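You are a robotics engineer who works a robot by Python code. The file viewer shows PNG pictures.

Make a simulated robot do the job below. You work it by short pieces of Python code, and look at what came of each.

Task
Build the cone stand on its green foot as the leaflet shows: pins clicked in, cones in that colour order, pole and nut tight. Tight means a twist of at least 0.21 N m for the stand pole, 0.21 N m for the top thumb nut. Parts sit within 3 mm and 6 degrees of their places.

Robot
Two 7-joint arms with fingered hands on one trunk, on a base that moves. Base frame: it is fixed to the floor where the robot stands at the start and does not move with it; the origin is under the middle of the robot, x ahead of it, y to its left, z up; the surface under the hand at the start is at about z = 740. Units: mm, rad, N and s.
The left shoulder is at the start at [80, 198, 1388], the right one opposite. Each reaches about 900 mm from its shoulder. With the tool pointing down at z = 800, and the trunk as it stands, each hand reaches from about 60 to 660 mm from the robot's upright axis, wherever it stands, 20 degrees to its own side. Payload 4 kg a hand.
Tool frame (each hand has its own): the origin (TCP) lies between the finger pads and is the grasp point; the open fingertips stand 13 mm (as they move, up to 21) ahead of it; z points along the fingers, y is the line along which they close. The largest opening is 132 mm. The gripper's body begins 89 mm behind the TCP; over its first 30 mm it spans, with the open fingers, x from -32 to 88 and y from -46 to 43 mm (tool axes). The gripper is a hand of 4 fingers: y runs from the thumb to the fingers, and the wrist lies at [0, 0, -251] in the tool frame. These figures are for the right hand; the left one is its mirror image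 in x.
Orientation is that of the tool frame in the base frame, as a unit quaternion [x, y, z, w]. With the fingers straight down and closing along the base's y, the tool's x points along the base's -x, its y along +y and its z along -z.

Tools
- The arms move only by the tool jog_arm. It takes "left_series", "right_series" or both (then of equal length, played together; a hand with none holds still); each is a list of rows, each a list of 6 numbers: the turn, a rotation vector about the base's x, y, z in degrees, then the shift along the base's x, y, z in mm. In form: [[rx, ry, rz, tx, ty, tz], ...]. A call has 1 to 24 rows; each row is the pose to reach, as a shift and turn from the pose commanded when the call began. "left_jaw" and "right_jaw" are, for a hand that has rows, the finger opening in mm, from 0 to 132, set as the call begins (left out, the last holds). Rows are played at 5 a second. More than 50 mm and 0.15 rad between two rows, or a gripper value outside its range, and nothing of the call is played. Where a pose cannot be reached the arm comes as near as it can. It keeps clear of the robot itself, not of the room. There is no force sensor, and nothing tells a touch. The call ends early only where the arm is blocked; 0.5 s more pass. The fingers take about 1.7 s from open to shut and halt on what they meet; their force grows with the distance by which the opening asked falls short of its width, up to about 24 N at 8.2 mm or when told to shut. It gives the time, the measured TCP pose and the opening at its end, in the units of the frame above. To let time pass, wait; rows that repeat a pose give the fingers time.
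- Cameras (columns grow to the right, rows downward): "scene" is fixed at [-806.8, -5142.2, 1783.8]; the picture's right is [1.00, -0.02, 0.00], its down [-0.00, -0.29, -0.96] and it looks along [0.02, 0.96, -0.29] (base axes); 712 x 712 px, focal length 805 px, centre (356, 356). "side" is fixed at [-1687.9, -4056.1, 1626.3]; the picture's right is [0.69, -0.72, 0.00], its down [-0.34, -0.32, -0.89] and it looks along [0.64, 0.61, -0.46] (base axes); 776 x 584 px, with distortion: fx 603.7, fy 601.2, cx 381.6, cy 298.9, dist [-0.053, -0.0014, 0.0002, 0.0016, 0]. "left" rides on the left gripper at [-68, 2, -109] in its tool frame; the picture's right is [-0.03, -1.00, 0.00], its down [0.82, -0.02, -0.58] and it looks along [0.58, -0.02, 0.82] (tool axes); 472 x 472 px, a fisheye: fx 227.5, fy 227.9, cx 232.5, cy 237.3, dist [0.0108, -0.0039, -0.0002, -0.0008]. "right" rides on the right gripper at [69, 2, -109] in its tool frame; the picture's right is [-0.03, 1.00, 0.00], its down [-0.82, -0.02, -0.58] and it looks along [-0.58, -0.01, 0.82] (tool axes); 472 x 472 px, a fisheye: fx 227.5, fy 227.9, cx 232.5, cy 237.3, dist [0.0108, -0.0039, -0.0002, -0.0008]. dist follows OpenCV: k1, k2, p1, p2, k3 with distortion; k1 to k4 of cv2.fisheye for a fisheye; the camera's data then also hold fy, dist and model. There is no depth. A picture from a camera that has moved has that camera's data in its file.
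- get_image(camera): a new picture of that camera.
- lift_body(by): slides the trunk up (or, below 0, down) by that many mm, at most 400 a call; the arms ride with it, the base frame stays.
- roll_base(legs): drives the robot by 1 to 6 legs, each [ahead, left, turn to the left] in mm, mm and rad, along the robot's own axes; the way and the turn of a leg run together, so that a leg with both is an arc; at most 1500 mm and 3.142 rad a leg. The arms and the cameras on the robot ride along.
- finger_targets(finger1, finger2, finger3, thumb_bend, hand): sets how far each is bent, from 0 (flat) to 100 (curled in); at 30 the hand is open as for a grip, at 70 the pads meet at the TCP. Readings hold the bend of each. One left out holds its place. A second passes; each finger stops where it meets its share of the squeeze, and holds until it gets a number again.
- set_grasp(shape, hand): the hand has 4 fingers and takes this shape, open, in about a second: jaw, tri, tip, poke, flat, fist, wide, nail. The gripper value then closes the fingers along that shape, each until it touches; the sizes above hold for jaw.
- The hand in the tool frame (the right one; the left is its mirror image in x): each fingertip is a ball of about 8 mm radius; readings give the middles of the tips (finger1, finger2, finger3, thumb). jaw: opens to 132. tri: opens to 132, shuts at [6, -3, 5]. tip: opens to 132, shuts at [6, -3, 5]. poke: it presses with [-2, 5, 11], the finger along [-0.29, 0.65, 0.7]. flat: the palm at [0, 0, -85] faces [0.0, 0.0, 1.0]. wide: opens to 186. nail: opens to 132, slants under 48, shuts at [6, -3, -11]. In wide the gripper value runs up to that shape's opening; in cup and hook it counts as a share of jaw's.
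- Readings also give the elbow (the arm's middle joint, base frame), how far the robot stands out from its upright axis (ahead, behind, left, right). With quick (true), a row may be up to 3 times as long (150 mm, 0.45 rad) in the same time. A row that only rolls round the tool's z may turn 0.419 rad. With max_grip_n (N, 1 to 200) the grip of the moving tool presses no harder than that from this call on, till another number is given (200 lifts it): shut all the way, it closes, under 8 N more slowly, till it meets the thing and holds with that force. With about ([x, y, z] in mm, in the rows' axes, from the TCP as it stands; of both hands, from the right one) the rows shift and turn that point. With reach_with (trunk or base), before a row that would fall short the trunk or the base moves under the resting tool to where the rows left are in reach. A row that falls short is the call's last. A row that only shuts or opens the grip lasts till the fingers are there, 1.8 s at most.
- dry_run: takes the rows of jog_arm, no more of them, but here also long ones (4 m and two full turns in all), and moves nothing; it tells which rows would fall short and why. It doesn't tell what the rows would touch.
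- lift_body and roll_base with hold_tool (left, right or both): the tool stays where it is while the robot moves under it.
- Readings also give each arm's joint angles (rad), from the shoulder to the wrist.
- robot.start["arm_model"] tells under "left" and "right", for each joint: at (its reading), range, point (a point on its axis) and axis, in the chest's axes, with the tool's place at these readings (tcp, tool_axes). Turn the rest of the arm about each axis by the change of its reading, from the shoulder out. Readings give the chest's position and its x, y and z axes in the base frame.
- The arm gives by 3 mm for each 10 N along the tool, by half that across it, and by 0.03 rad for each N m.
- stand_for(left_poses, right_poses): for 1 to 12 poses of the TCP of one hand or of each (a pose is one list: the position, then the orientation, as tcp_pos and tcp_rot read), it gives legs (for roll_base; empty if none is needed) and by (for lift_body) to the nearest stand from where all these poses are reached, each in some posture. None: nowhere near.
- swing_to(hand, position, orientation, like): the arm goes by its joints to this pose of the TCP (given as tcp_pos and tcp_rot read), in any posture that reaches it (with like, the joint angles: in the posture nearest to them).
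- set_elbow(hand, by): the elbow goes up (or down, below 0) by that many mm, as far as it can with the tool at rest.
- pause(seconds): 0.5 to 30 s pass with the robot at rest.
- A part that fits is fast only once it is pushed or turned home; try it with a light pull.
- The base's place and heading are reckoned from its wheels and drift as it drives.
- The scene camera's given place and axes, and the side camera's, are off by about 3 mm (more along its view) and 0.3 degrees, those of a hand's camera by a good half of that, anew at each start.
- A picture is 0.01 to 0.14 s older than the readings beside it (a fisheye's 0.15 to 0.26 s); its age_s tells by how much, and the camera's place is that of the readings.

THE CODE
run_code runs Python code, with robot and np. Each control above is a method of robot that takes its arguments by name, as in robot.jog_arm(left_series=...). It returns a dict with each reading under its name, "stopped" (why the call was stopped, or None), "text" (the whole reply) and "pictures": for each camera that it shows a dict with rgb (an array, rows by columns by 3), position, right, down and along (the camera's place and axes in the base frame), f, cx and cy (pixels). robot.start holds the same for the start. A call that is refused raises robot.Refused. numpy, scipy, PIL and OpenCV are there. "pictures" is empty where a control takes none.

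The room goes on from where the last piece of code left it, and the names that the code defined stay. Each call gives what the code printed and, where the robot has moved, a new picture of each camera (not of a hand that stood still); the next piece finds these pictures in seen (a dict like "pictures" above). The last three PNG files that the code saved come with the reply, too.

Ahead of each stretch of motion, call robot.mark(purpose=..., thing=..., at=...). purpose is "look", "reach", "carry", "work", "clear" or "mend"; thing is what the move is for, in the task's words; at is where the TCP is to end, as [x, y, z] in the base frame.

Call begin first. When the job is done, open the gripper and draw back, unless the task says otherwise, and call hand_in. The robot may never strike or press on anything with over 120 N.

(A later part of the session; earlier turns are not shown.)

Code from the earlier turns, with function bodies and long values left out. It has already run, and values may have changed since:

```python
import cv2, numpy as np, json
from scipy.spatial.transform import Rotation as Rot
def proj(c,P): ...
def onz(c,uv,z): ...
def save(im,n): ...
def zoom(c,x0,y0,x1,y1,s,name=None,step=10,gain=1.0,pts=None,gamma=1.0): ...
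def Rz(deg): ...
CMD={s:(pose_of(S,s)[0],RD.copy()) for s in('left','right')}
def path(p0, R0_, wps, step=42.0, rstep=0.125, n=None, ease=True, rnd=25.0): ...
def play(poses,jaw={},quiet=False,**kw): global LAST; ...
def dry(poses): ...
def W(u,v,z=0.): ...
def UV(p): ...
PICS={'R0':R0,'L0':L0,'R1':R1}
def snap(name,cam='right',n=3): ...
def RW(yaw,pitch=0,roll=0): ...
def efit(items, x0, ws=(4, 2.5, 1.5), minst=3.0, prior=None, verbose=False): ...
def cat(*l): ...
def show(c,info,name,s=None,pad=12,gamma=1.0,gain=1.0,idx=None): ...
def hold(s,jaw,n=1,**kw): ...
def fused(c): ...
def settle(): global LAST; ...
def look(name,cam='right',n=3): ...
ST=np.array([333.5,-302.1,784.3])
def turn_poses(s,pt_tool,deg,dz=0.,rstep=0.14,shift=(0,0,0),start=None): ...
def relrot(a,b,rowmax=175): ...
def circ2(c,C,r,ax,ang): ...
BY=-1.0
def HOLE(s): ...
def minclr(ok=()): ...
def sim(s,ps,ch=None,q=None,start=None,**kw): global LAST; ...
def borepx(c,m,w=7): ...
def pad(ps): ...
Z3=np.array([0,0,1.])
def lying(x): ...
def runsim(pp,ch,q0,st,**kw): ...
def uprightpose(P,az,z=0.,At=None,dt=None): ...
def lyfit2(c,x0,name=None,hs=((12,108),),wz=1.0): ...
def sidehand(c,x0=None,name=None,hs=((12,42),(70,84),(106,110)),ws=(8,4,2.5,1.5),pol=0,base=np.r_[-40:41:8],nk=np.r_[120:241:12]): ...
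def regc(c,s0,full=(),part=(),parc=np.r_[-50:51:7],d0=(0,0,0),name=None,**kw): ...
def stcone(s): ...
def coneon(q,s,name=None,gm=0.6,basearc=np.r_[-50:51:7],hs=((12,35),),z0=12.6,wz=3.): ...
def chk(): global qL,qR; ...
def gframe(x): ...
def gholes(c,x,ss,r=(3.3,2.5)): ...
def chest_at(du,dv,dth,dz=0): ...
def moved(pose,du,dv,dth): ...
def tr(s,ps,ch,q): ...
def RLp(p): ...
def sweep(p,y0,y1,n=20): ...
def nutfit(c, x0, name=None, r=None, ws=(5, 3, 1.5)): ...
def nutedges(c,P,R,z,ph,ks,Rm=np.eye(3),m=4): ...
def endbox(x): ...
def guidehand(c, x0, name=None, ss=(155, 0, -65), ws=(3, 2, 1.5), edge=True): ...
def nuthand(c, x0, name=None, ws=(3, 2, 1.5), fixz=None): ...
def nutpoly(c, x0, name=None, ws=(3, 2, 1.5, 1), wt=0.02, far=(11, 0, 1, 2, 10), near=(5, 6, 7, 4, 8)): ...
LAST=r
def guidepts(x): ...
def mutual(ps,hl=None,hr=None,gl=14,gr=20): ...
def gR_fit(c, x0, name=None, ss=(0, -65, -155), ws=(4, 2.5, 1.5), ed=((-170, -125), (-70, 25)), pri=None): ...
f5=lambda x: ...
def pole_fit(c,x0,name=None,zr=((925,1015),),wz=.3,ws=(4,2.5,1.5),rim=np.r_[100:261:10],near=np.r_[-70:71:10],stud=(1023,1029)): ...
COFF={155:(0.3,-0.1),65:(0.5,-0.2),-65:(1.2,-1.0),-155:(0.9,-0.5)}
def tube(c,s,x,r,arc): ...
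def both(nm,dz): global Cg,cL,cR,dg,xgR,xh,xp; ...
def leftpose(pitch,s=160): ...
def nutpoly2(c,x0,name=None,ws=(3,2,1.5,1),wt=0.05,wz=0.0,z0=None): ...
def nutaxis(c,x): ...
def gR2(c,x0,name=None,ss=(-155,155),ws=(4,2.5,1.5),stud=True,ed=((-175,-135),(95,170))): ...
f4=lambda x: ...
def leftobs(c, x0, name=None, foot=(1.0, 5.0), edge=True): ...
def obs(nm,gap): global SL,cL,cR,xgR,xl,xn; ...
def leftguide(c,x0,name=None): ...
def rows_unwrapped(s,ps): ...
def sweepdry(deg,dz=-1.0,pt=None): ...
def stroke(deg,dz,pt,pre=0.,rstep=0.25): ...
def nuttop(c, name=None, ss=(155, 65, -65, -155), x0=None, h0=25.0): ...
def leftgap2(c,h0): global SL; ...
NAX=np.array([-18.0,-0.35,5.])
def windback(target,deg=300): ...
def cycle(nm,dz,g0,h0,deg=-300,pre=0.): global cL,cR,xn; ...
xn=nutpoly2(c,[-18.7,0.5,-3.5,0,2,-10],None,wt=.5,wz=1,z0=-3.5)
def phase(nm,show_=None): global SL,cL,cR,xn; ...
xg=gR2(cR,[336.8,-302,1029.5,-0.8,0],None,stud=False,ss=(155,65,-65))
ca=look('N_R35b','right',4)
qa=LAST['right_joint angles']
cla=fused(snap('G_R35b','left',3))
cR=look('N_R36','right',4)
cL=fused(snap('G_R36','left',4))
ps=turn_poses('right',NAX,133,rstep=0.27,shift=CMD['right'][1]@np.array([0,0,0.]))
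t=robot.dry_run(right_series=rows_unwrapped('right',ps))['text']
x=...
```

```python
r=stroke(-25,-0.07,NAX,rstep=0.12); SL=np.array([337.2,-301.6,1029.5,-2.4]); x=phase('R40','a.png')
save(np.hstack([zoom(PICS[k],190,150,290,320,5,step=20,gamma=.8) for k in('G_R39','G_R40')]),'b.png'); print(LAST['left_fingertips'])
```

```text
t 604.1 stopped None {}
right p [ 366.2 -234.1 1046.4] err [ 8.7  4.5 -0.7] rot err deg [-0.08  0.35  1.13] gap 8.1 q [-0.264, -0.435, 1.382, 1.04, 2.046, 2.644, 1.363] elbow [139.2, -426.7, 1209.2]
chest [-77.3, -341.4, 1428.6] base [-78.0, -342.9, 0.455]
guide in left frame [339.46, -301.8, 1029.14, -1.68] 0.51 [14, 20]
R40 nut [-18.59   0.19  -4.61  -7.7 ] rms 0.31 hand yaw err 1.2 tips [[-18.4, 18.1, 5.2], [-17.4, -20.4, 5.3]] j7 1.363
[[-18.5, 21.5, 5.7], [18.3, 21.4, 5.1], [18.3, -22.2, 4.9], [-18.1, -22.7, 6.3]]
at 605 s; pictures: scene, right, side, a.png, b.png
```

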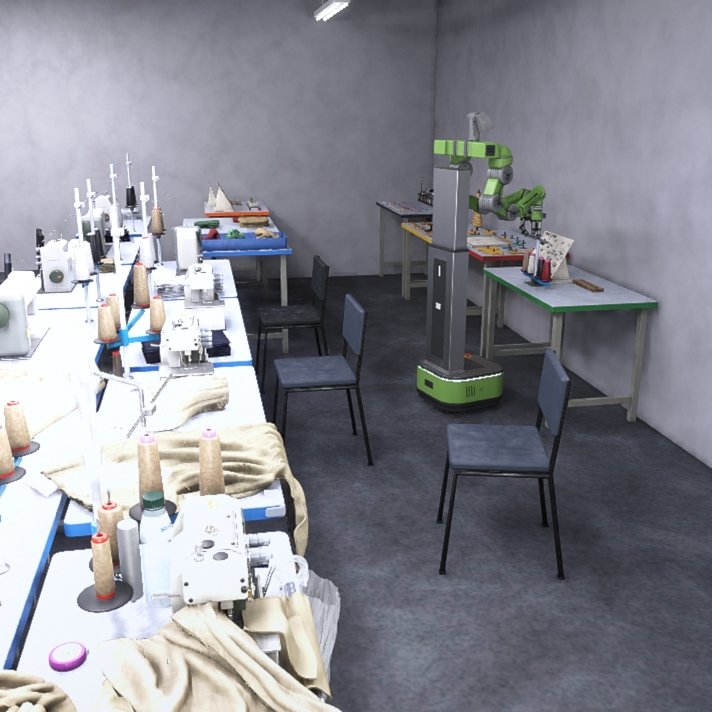

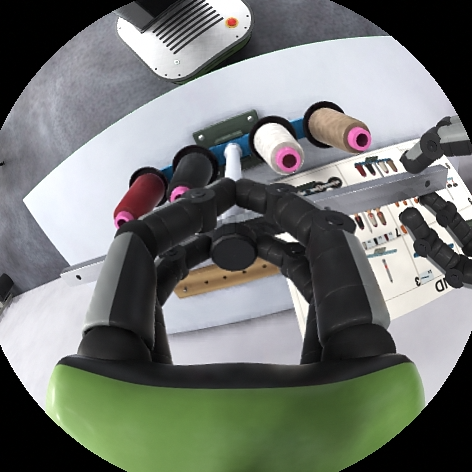

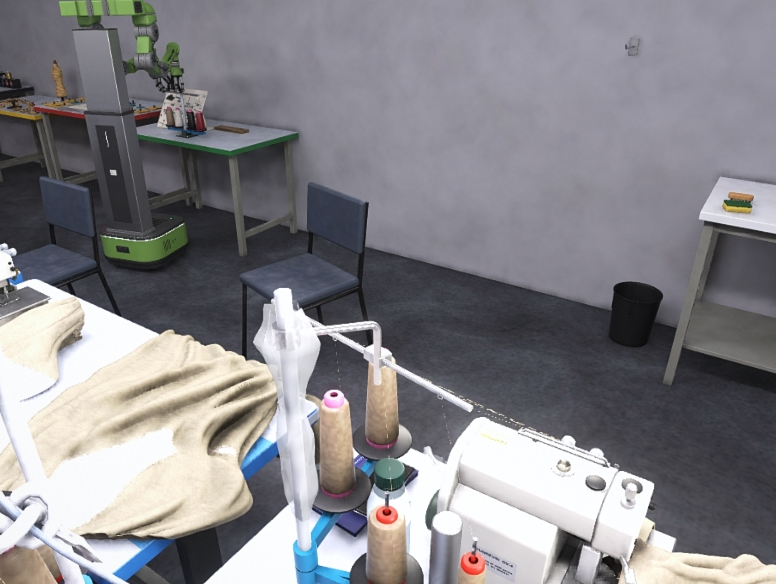

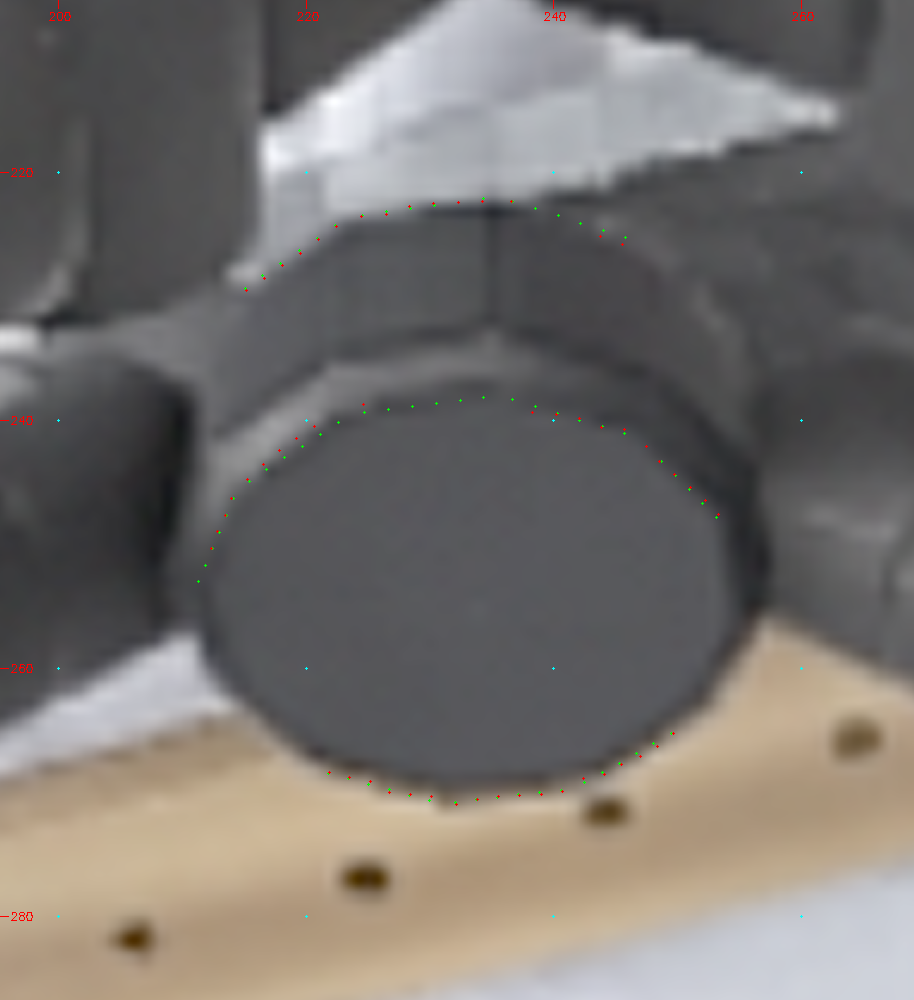

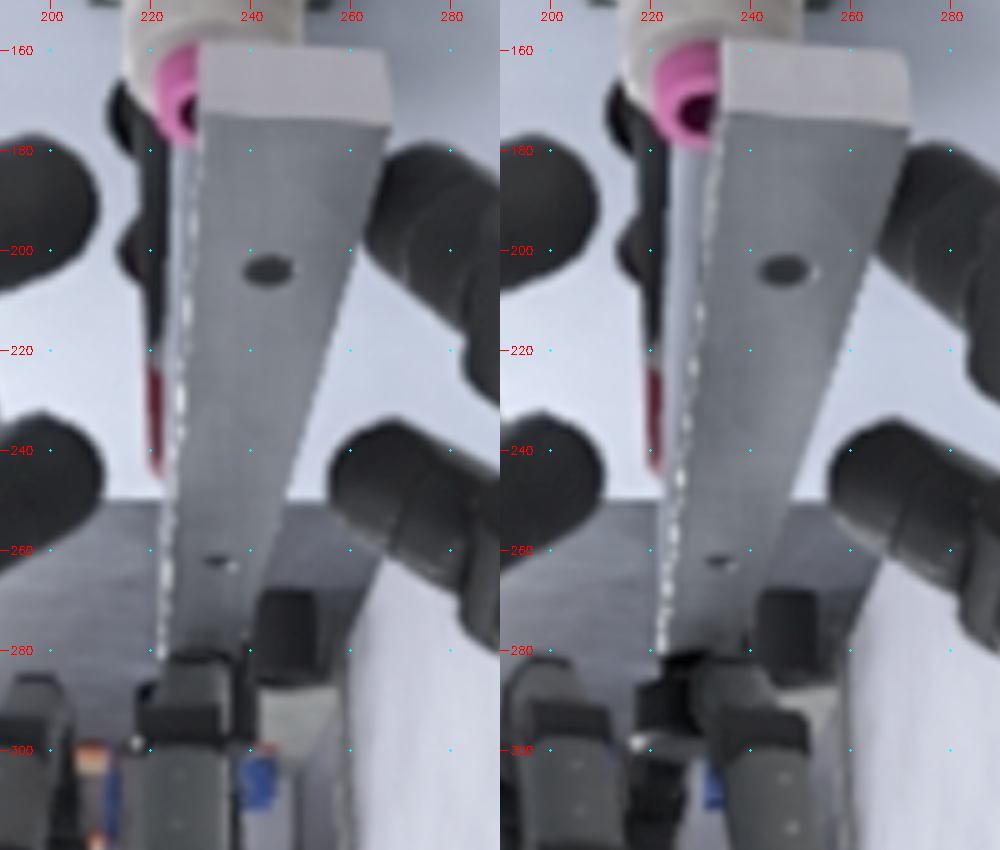

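```python
def standyaw(c,ss=(155,65,-65,-155),name=None,x0=(3,0,0,1.)):
    # stand pose in this picture from the cone tubes' bores: du,dv,dz,yaw change
    def P(s,x): return W(*ST)+W(x[0],x[1],x[2]+137.7)+Rz(x[3])@(HOLE(s)-W(*ST)+W(*COFF[s],0))
    it=[(c,lambda x:cat(*[circ2(c,P(s,x),7.85,Z3,np.r_[0:360:20]) for s in ss]),0,1)]
    x,i=efit(it,x0,ws=(4,2.5,1.5)); print('stand',np.round(x,2),'yaw',round(BY+x[3],2),round(i['rms'],2),i['n'])
    if name: show(c,i,name)
    return BY+x[3]
for k,ss,gs,y0 in(('N_R18',(155,65,-155),(155,65,-155),-0.8),('N_R39',(155,-65,-155),(155,-155),-2.4),('N_R40',(155,65),(155,-155),-3)):
    c=fused(PICS[k]); standyaw(c,ss,'a.png' if k=='N_R39' else None); gR2(c,[337,-301.5,1029.3,y0,0],'b.png' if k=='N_R39' else None,stud=False,ss=gs)
def leftyaw(c,y0):
    # guide bar's direction from its end hole and the nut's axis in the left picture
    x,i=efit([(c,lambda x:circ2(c,W(x[0],x[1],1029.5),2.85,Z3,np.r_[0:360:20]),None,1)],UV(onz(c,y0,1029.5))[:2],ws=(3,2,1.5)); y=-np.degrees(np.arctan2(x[0]-337.0,155)); print('end hole',np.round(x,2),'yaw',round(y,2),round(i['rms'],2)); return y
for k,m in(('G_L12',(235.5,203.5)),('G_R33',(235.6,204)),('G_R36',(238.5,204.5)),('G_R39',(243.5,204)),('G_R40',(246.8,204))): leftyaw(fused(PICS[k]),m)
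```

```text
stand [ 2.31 -0.73 -1.34  1.  ] yaw 0.0 0.18 [54]
guide [336.28, -302.58, 1029.73, -0.79, -0.03] 0.25 [36]
stand [ 3.71  1.24 -1.86  0.69] yaw -0.31 0.19 [54]
guide [337.08, -295.11, 1029.65, -3.56, -1.62] 0.2 [24]
stand [ 4.24  1.2  -2.14  1.03] yaw 0.03 0.1 [36]
guide [337.38, -300.01, 1028.79, -3.18, -0.09] 0.13 [24]
end hole [ 339.08 -147.63] yaw -0.77 0.18
end hole [ 339.48 -146.66] yaw -0.92 0.19
end hole [ 341.07 -146.77] yaw -1.5 0.22
end hole [ 343.77 -146.41] yaw -2.5 0.19
end hole [ 346.11 -146.56] yaw -3.36 0.18
at 605 s; pictures: a.png, b.png
```

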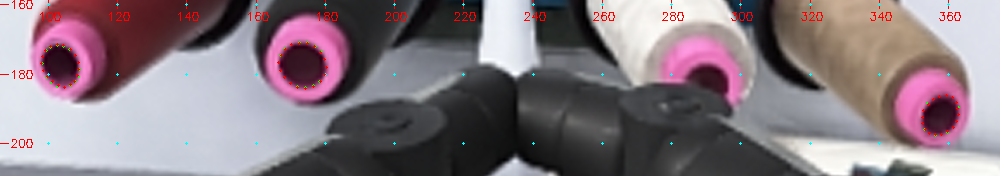

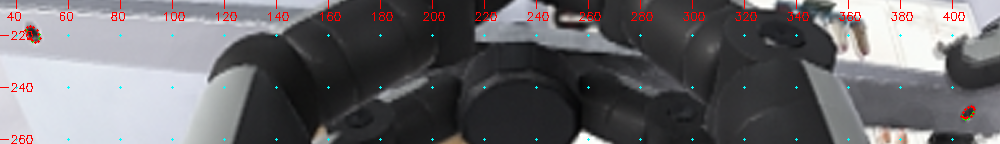

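```python
pl,Rl=CMD['left']
robot.mark(purpose='work',thing='guide bar',at=(pl+W(-10,0,0)).tolist())
r=play({'left':[(pl+W(-d,0,0),Rl) for d in(2,5,8,10)]})
x=phase('R41','a.png'); m=borepx(cL,(249,204),9); print(m); y=leftyaw(cL,m); print(LAST['left_fingertips'])
save(np.hstack([zoom(PICS[k],190,150,300,320,4.5,step=20,gamma=.8) for k in('G_R40','G_R41')]),'b.png')
```

```text
t 606.5 stopped None {}
left p [ 350.1  -93.8 1038.2] err [12.4  5.5 -2.2] rot err deg [ 0.21 -0.37 -0.22] gap 28.7 q [-0.113, -0.086, 1.086, 0.887, 2.676, 2.489, -0.983] elbow [42.8, -81.7, 1201.0]
chest [-76.9, -341.1, 1428.6] base [-78.0, -342.9, 0.455]
guide in left frame [340.65, -301.7, 1028.83, -0.6] 0.59 [6, 7]
R41 nut [-18.54   0.05  -4.4   -3.7 ] rms 0.28 hand yaw err 1.26 tips [[-18.3, 19.6, 5.4], [-17.4, -20.4, 5.3]] j7 1.36
[248. 204.]
end hole [ 335.94 -147.51] yaw 0.39 0.28
[[-18.5, 21.5, 5.7], [18.3, 21.4, 5.1], [18.3, -22.2, 4.9], [-17.8, -24.2, 5.3]]
at 607 s; pictures: scene, left, side, a.png, b.png
```

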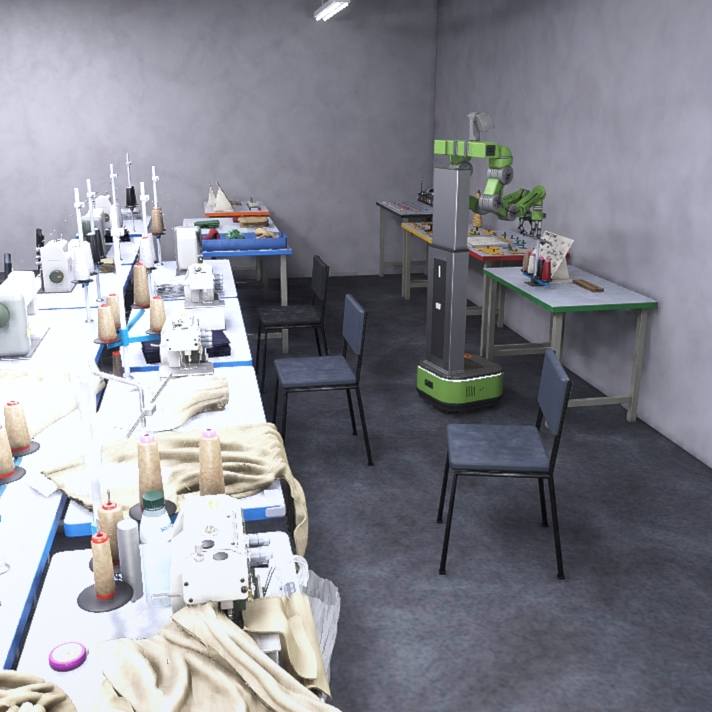

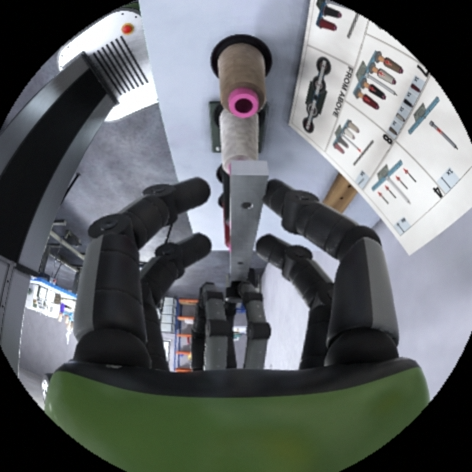

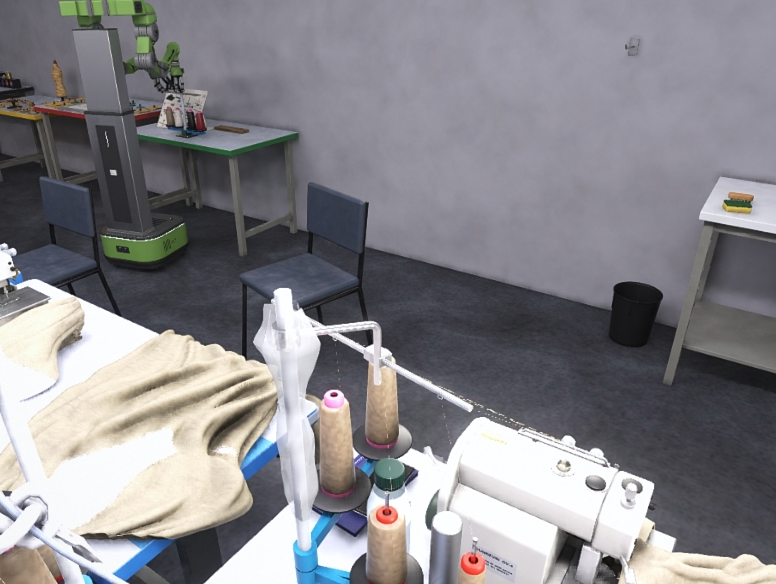

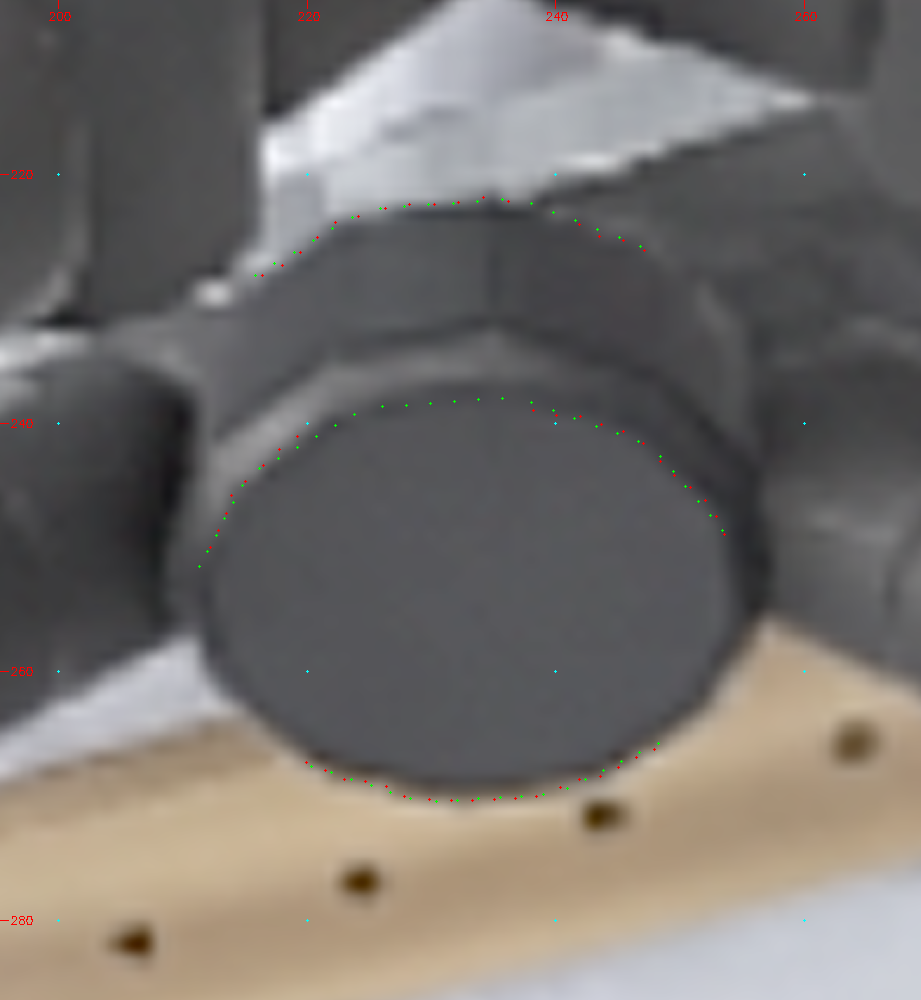

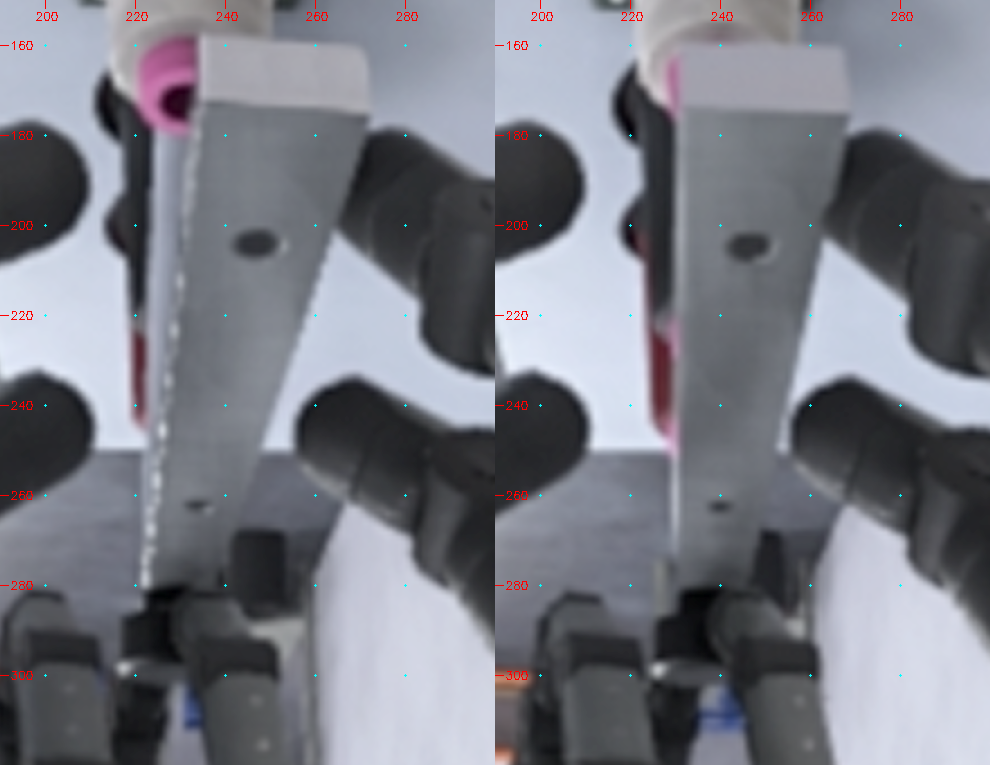

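```python
ca=look('N_R42','right',4); qa=LAST['right_joint angles']; ya=np.degrees(Rot.from_matrix(ca['tR']@CMD['right'][1].T).as_rotvec())[2]
robot.mark(purpose='clear',thing='top thumb nut',at=(CMD['right'][0]+W(-110,-100,40)).tolist())
r=play({'right':[CMD['right']]},jaw={'right':50},quiet=True)
cR=look('N_R43','right',4); cL=fused(snap('G_R43','left',4)); print(qa,LAST['right_joint angles'])
yb=np.degrees(Rot.from_matrix(cR['tR']@CMD['right'][1].T).as_rotvec())[2]
print('spring-back',relrot(ca,cR),'readings',round(ya,2),round(yb,2))
y=leftyaw(cL,borepx(cL,(247,204),7))
save(np.hstack([zoom(c,200,205,270,280,9,step=10,gamma=.55) for c in(ca,cR)]),'a.png'); zoom(cL,212,262,266,312,14,'b.png',step=10,gamma=.7)
```

```text
[-0.262, -0.436, 1.384, 1.042, 2.047, 2.644, 1.36] [-0.262, -0.431, 1.379, 1.042, 2.044, 2.646, 1.375]
spring-back (array([ 0.22,  0.03, -0.91,  0.03, -0.69,  0.5 ]), 186, 0.32) readings 1.26 0.29
end hole [ 331.27 -147.19] yaw 2.12 0.26
at 612 s; pictures: scene, right, side, a.png, b.png
```

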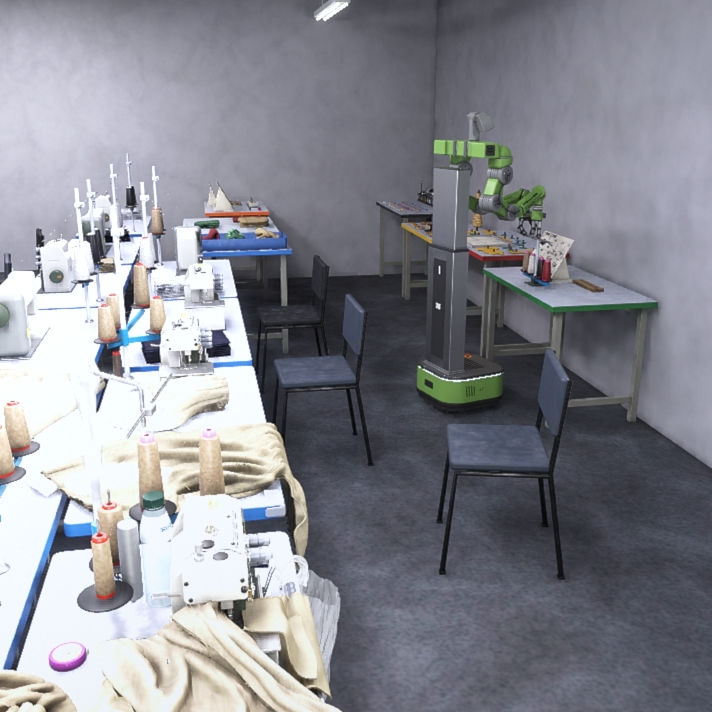

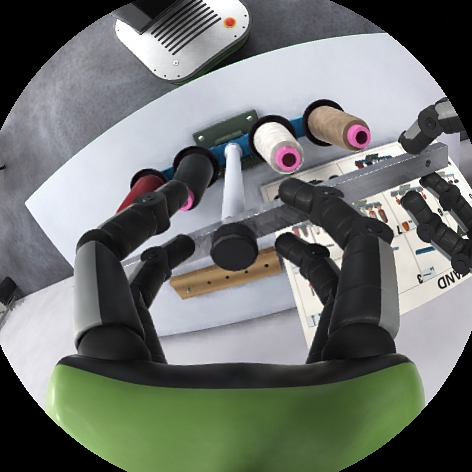

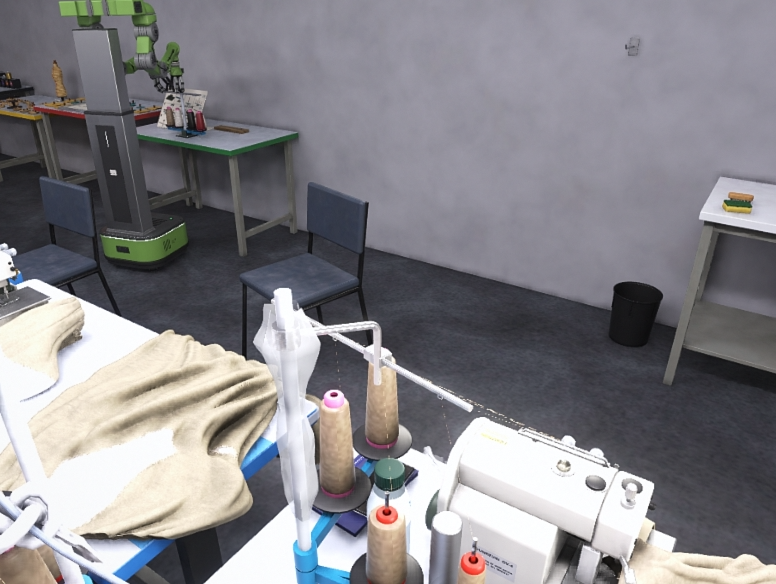

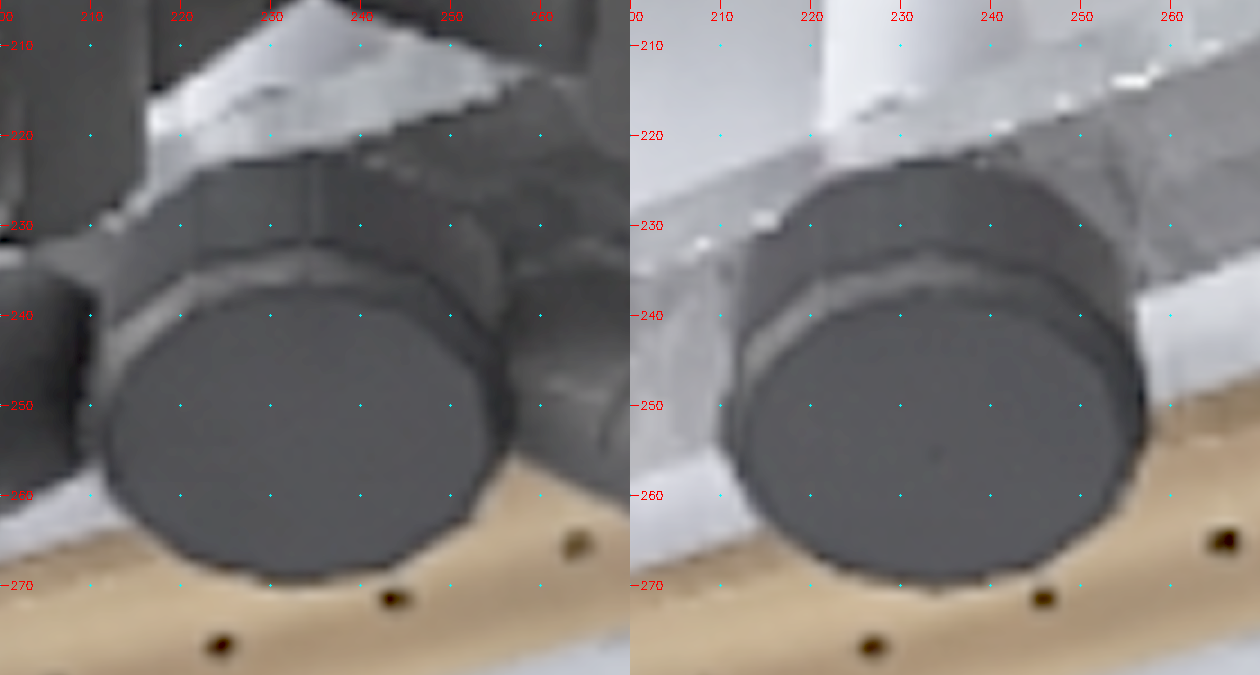

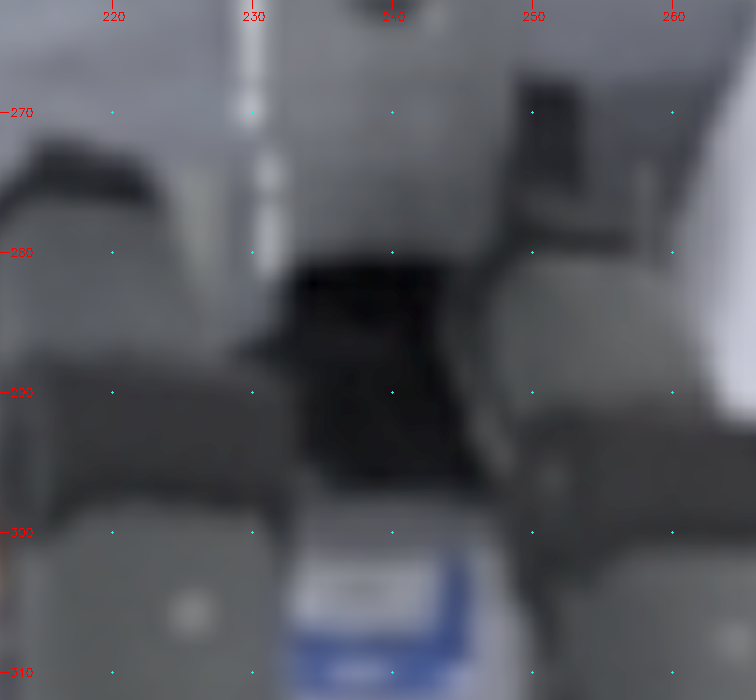

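```python
save(np.hstack([zoom(PICS[k],195,150,300,290,4,step=20,gamma=.8) for k in('G_R36','G_R40','G_R41','G_R43')]),'a.png')
for k in('G_R36','G_R39','G_R40','G_R41','G_R43'): print(k,PICS[k]['rd']['left_fingertips'][3],PICS[k]['rd']['left_finger_gap'])
print(standyaw(cR,(155,65))); xg=gR2(cR,[337,-301,1029,2,0],'b.png',stud=False,ss=(155,-155))
```

```text
G_R36 [-18.2, -21.4, 4.8] 26.7
G_R39 [-18.1, -21.9, 5.4] 26.9
G_R40 [-18.1, -22.7, 6.3] 26.9
G_R41 [-17.8, -24.2, 5.3] 28.7
G_R43 [-18.6, -21.5, 4.1] 26.4
stand [ 4.43  1.01 -1.65  1.21] yaw 0.21 0.08 [36]
0.2104562330816464
guide [337.49, -301.93, 1030.51, 2.49, 0.21] 0.17 [15]
at 612 s; pictures: a.png, b.png
```

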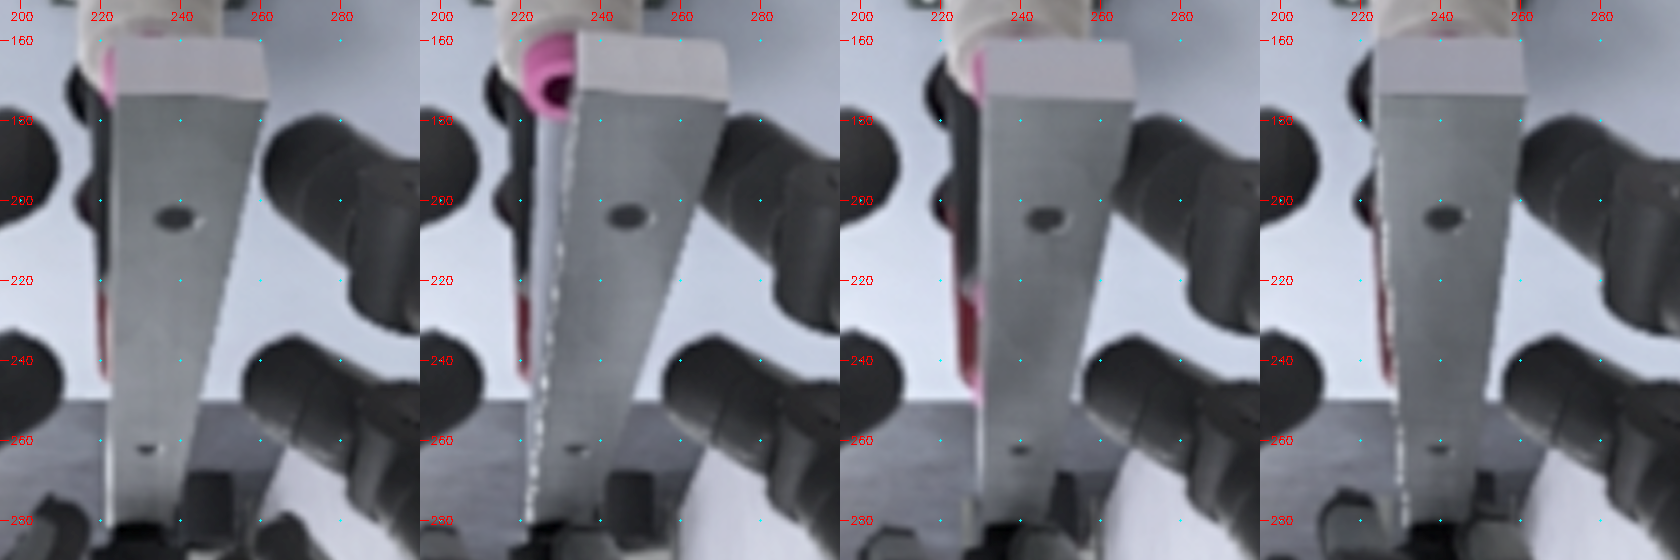

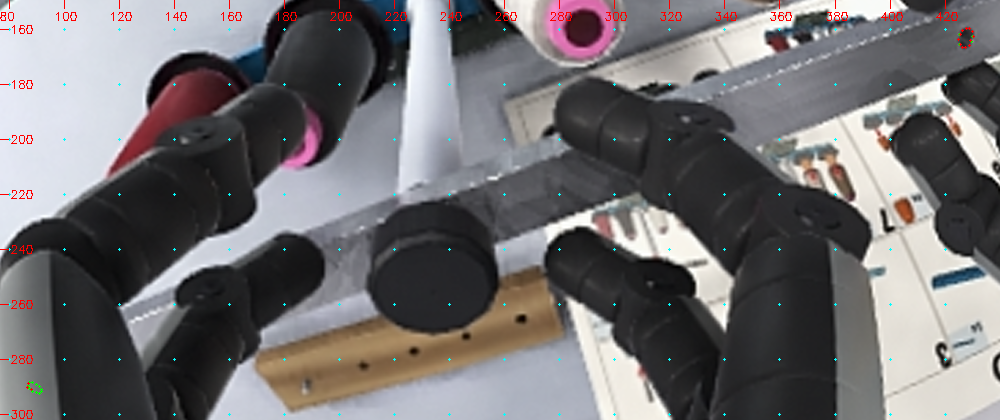

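```python
robot.mark(purpose='work',thing='top thumb nut and stand pole',at=CMD['right'][0].tolist())
psr=turn_poses('right',NAX,12,rstep=0.13)
r=play({'right':psr,'left':[CMD['left']]*len(psr)},jaw={'left':62})
def yawerr(c): return np.degrees(Rot.from_matrix(c['tR']@c['cmd'][1].T).as_rotvec())[2]
def state(nm):
    global cR,cL
    cR=fused(snap('N_'+nm,'right',3)); cL=fused(snap('G_'+nm,'left',3))
    row=cL['rgb'][202:207,222:275].astype(float).mean((0,2)); 
    m=borepx(cL,HOLEPX,7); y=leftyaw(cL,m); print(nm,'t',LAST['time'],'hand yaw err',round(yawerr(cR),2),'j7',LAST['right_joint angles'][6],'hole px',m); return m
HOLEPX=(241,204); settle(); HOLEPX=state('R44')
hold('right',0,quiet=True); HOLEPX=state('R45')
r=stroke(-7,0,NAX,rstep=0.06); HOLEPX=state('R46')
save(np.hstack([zoom(PICS[k],200,205,270,280,7,step=10,gamma=.55) for k in('N_R44','N_R45','N_R46')]),'a.png'); save(np.hstack([zoom(PICS[k],180,150,300,290,4,step=20,gamma=.8) for k in('G_R44','G_R45','G_R46')]),'b.png')
```

```text
t 613.4 stopped None {}
right p [ 364.4 -237.8 1046.8] err [ 7.3  4.6 -0.3] rot err deg [-0.    0.11  0.38] gap 49.9 q [-0.258, -0.466, 1.421, 1.025, 2.07, 2.609, 1.189] elbow [142.7, -432.9, 1210.5]
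left p [ 349.2  -95.1 1037.3] err [11.5  4.2 -3.1] rot err deg [ 0.12 -0.18  0.23] gap 61.5 q [-0.113, -0.086, 1.086, 0.885, 2.676, 2.491, -0.977] elbow [42.8, -81.7, 1201.0]
chest [-78.4, -342.5, 1427.6] base [-78.0, -342.9, 0.455]
end hole [ 331.51 -147.64] yaw 2.03 0.23
R44 t 613.9 hand yaw err 0.26 j7 1.19 hole px [241. 204.]
tips [[17.8, 5.3, 4.1], [-17.7, 18.0, 5.5], [-18.5, -20.4, 4.9], [18.7, -4.1, 4.1]] bend [71.0, 64.0, 63.0, 72.0]
end hole [ 331.59 -147.5 ] yaw 2.0 0.23
R45 t 619.1 hand yaw err 0.39 j7 1.189 hole px [241. 204.]
t 621.5 stopped None {}
right p [ 364.5 -235.1 1046.3] err [ 7.3  5.1 -0.8] rot err deg [0.36 0.33 1.07] gap 6.7 q [-0.258, -0.447, 1.388, 1.047, 2.059, 2.63, 1.285] elbow [144.4, -431.4, 1208.7]
chest [-78.5, -342.4, 1427.6] base [-78.0, -342.9, 0.455]
end hole [ 332.78 -147.41] yaw 1.56 0.19
R46 t 621.5 hand yaw err 1.09 j7 1.285 hole px [242. 204.]
at 622 s; pictures: scene, right, left, side, a.png, b.png
```

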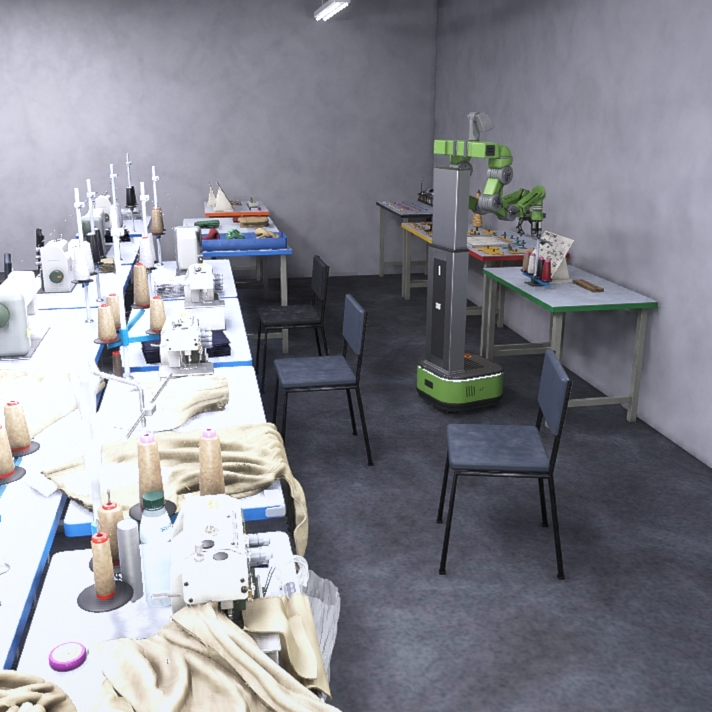

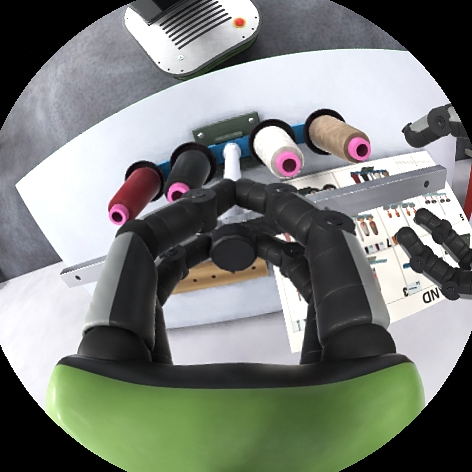

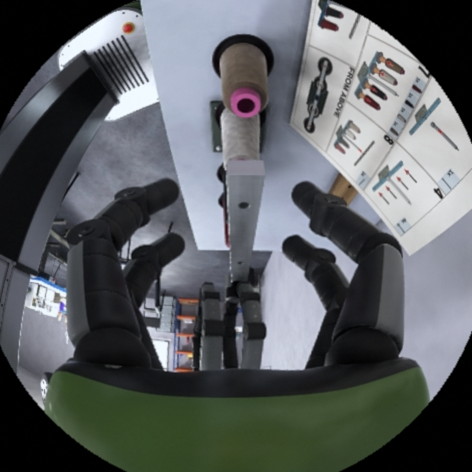

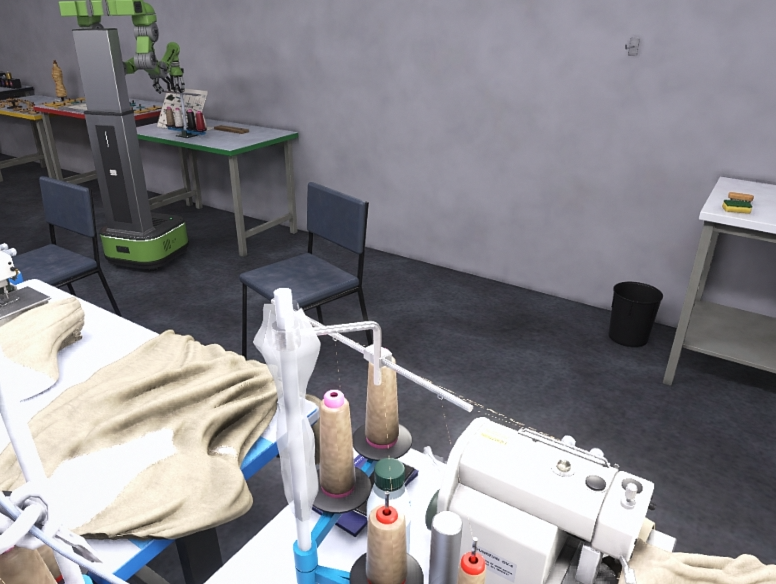

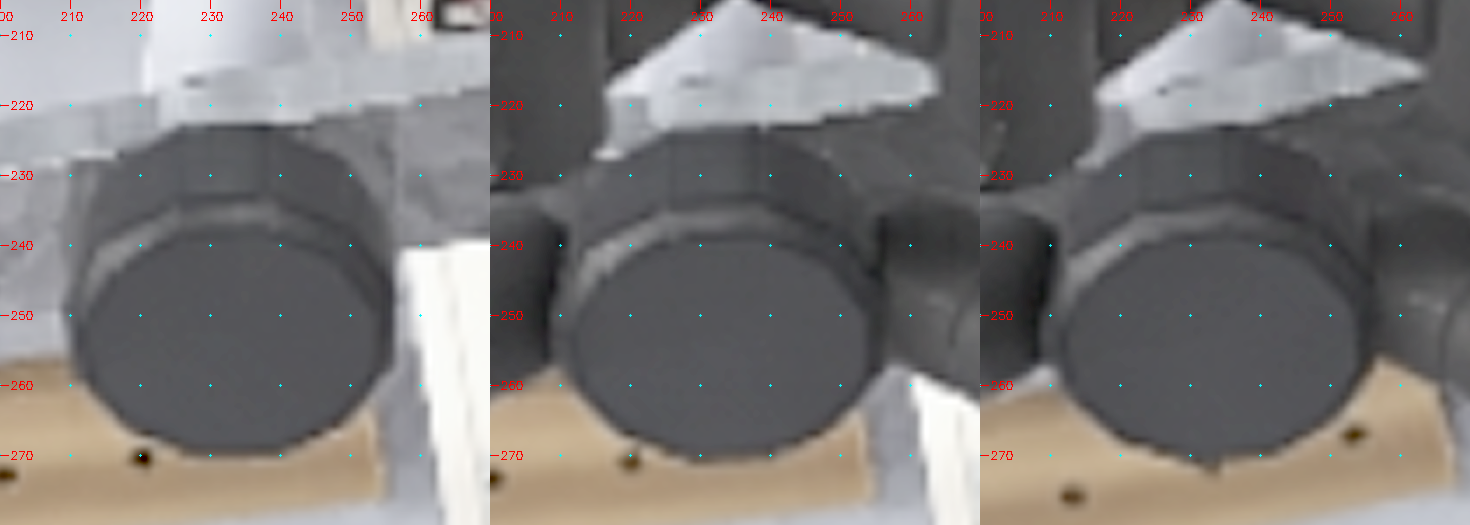

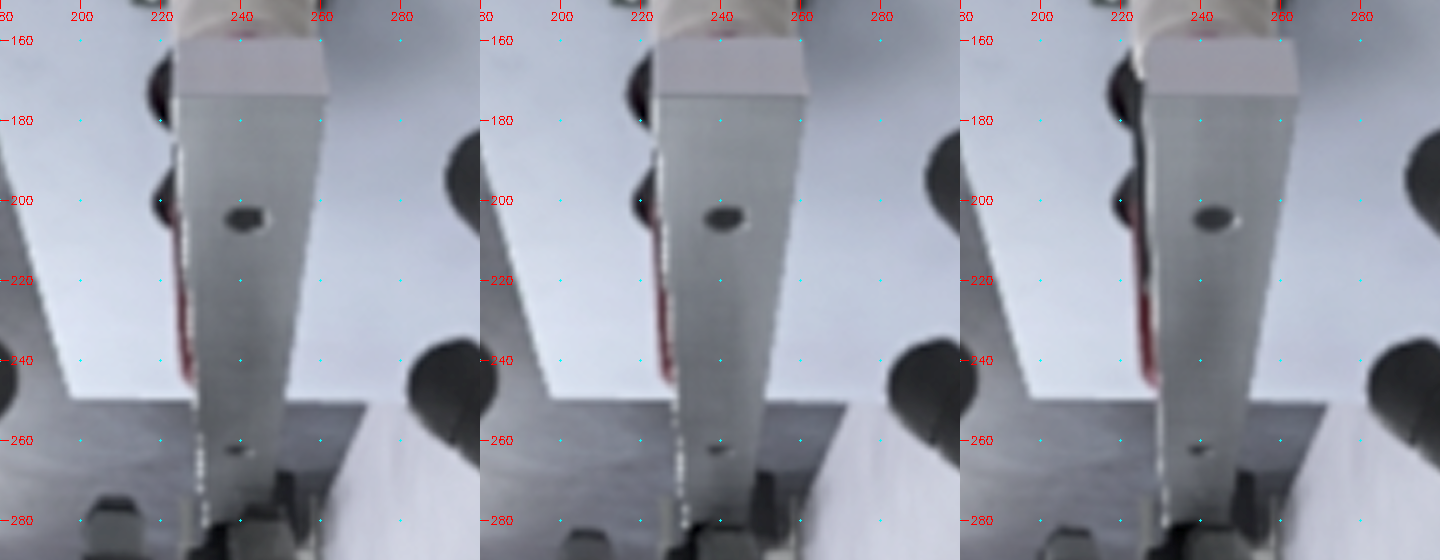

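```python
ca=look('N_R47','right',4); HOLEPX=state('R47b')
robot.mark(purpose='clear',thing='top thumb nut',at=W(215,-420,1040).tolist())
r=play({'right':[CMD['right']]},jaw={'right':52},quiet=True)
cb=look('N_R48','right',4); print('spring-back',relrot(ca,cb),round(yawerr(ca),2),round(yawerr(cb),2)); HOLEPX=state('R48b')
pr,Rr=CMD['right']; pl,Rl=CMD['left']
wr=[(pr+[0,0,30],Rr),(W(255,-345,1080),RW(10)),(W(205,-400,1045),RW(25))]
psr=path(pr,Rr,wr,step=32,rnd=10)
q,g=sim('right',psr,gap=52); m=minclr(('guide','pole')); mm=mutual({'right':psr,'left':[CMD['left']]*len(psr)},gl=62,gr=52); t=dry({'right':psr}); print(t[:30],[np.round(UV(p)).tolist() for p,R in psr])
```

```text
end hole [ 332.86 -147.43] yaw 1.53 0.24
R47b t 624.9 hand yaw err 1.11 j7 1.283 hole px [242. 204.]
spring-back (array([ 0.13, -0.2 , -0.73, -1.01,  0.33,  1.25]), 188, 0.19) 1.11 0.26
end hole [ 331.94 -147.54] yaw 1.87 0.18
R48b t 628.1 hand yaw err 0.26 j7 1.293 hole px [242. 204.]
right body gap [47, 45, 44, 43, 41, 37, 31, 28]
rows 8 clear: [('hand/guide30', 10, 0), ('hand/guide-30', 11, 0), ('hand/guide10', 11, 0), ('hand/guide50', 12, 0), ('hand/guide-50', 12, 0), ('hand/pole', 13, 0)]
qmin [-0.26 -1.15  1.49  1.01  1.94  2.57  0.5   0.01] qmax [-0.13 -0.5   1.66  1.62  2.1   2.75  1.25  0.03] end [-0.13 -1.15  1.49  1.62  2.1   2.57  0.5   0.01]
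mutual [67, 78, 87, 99, 109, 127, 151, 163]
every row is in reach
right fi [[310.0, -299.0, 1065.0], [299.0, -308.0, 1078.0], [284.0, -321.0, 1078.0], [269.0, -333.0, 1079.0], [253.0, -348.0, 1078.0], [233.0, -369.0, 1065.0], [214.0, -390.0, 1051.0], [205.0, -400.0, 1045.0]]
at 628 s; pictures: scene, right, side
```

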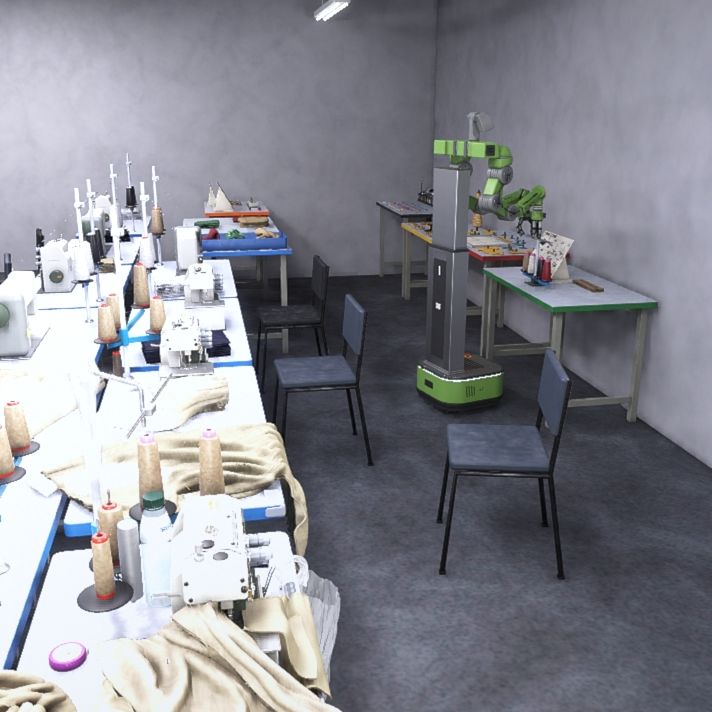

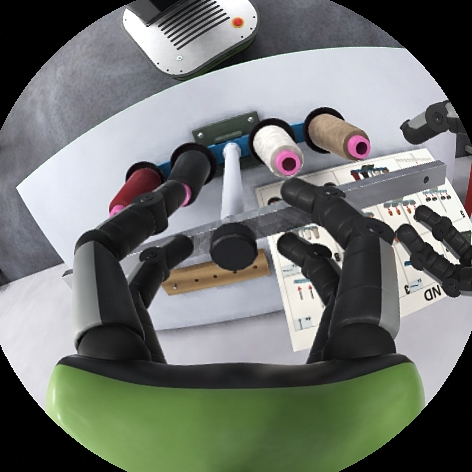

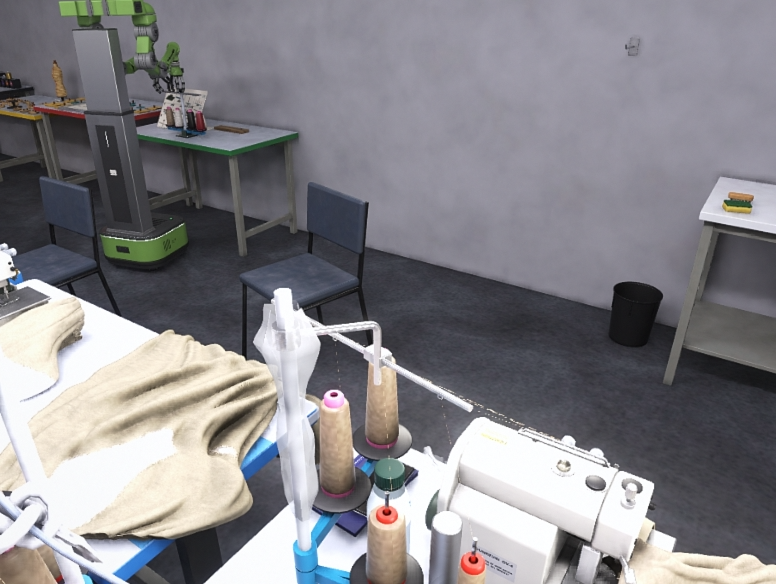

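```python
surf=UV(cL['tp']+cL['tR']@[-17.6,29.85,5]); print(np.round(surf,1)); sh=328.8-surf[0]; print(sh)
psl=[(pl+W(d,0,0),Rl) for d in(sh*.25,sh*.55,sh-8,sh-5,sh-3,sh-1.3,sh)]
ps=pad({'right':psr,'left':psl}); mm=mutual(ps,gl=62,gr=52); q,gl_=sim('left',psl,gap=62); t=dry(ps); print(t[:30])
if t.startswith('every') and min(g,gl_)>6 and mm>10 and 25<sh<38:
    robot.mark(purpose='work',thing='guide bar',at=psl[-1][0].tolist())
    r=play(ps); settle()
    cR=fused(snap('N_R49','right',4)); cL=fused(snap('G_R49','left',3))
    m=borepx(cL,proj(cL,W(336.5,-147,1029.5)),7); y=leftyaw(cL,m); print(LAST['left_fingertips'])
```

```text
[ 297.3 -141.3 1025.1]
31.467470258374988
mutual [65, 75, 87, 98, 113, 136, 164, 177]
left body gap [76, 84, 88, 91, 92, 94, 95]
rows 7 clear: [('hand/guide150', 1, 0), ('hand/guide170', 3, 0), ('hand/guide130', 9, 0), ('hand/guide110', 11, 0), ('hand/guide90', 23, 0), ('hand/guide70', 40, 0)]
qmin [-0.13 -0.09  1.02  0.82  2.67  2.46 -0.98  0.  ] qmax [-0.12  0.03  1.1   0.88  2.7   2.51 -0.95  0.  ] end [-0.13  0.03  1.02  0.82  2.7   2.46 -0.95  0.  ]
every row is in reach
left fin
t 630.2 stopped None {}
right p [ 278.  -353.8 1044.7] err [ 6.7  4.5 -0.3] rot err deg [0.07 0.14 0.38] gap 52.4 q [-0.124, -1.155, 1.538, 1.564, 2.131, 2.536, 0.52] elbow [31.5, -518.8, 1221.1]
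left p [ 380.   -89.7 1036.9] err [11.3  4.1 -3.5] rot err deg [ 0.03 -0.11  0.21] gap 62.5 q [-0.126, 0.077, 0.977, 0.799, 2.717, 2.429, -0.937] elbow [70.3, -75.1, 1209.3]
chest [-78.9, -342.2, 1430.1] base [-78.1, -342.9, 0.455]
end hole [ 333.47 -148.03] yaw 1.3 0.13
[[-18.4, 39.7, 4.3], [17.9, 38.6, 4.8], [18.4, -39.7, 4.5], [-17.9, -39.0, 5.2]]
at 631 s; pictures: scene, right, left, side
```

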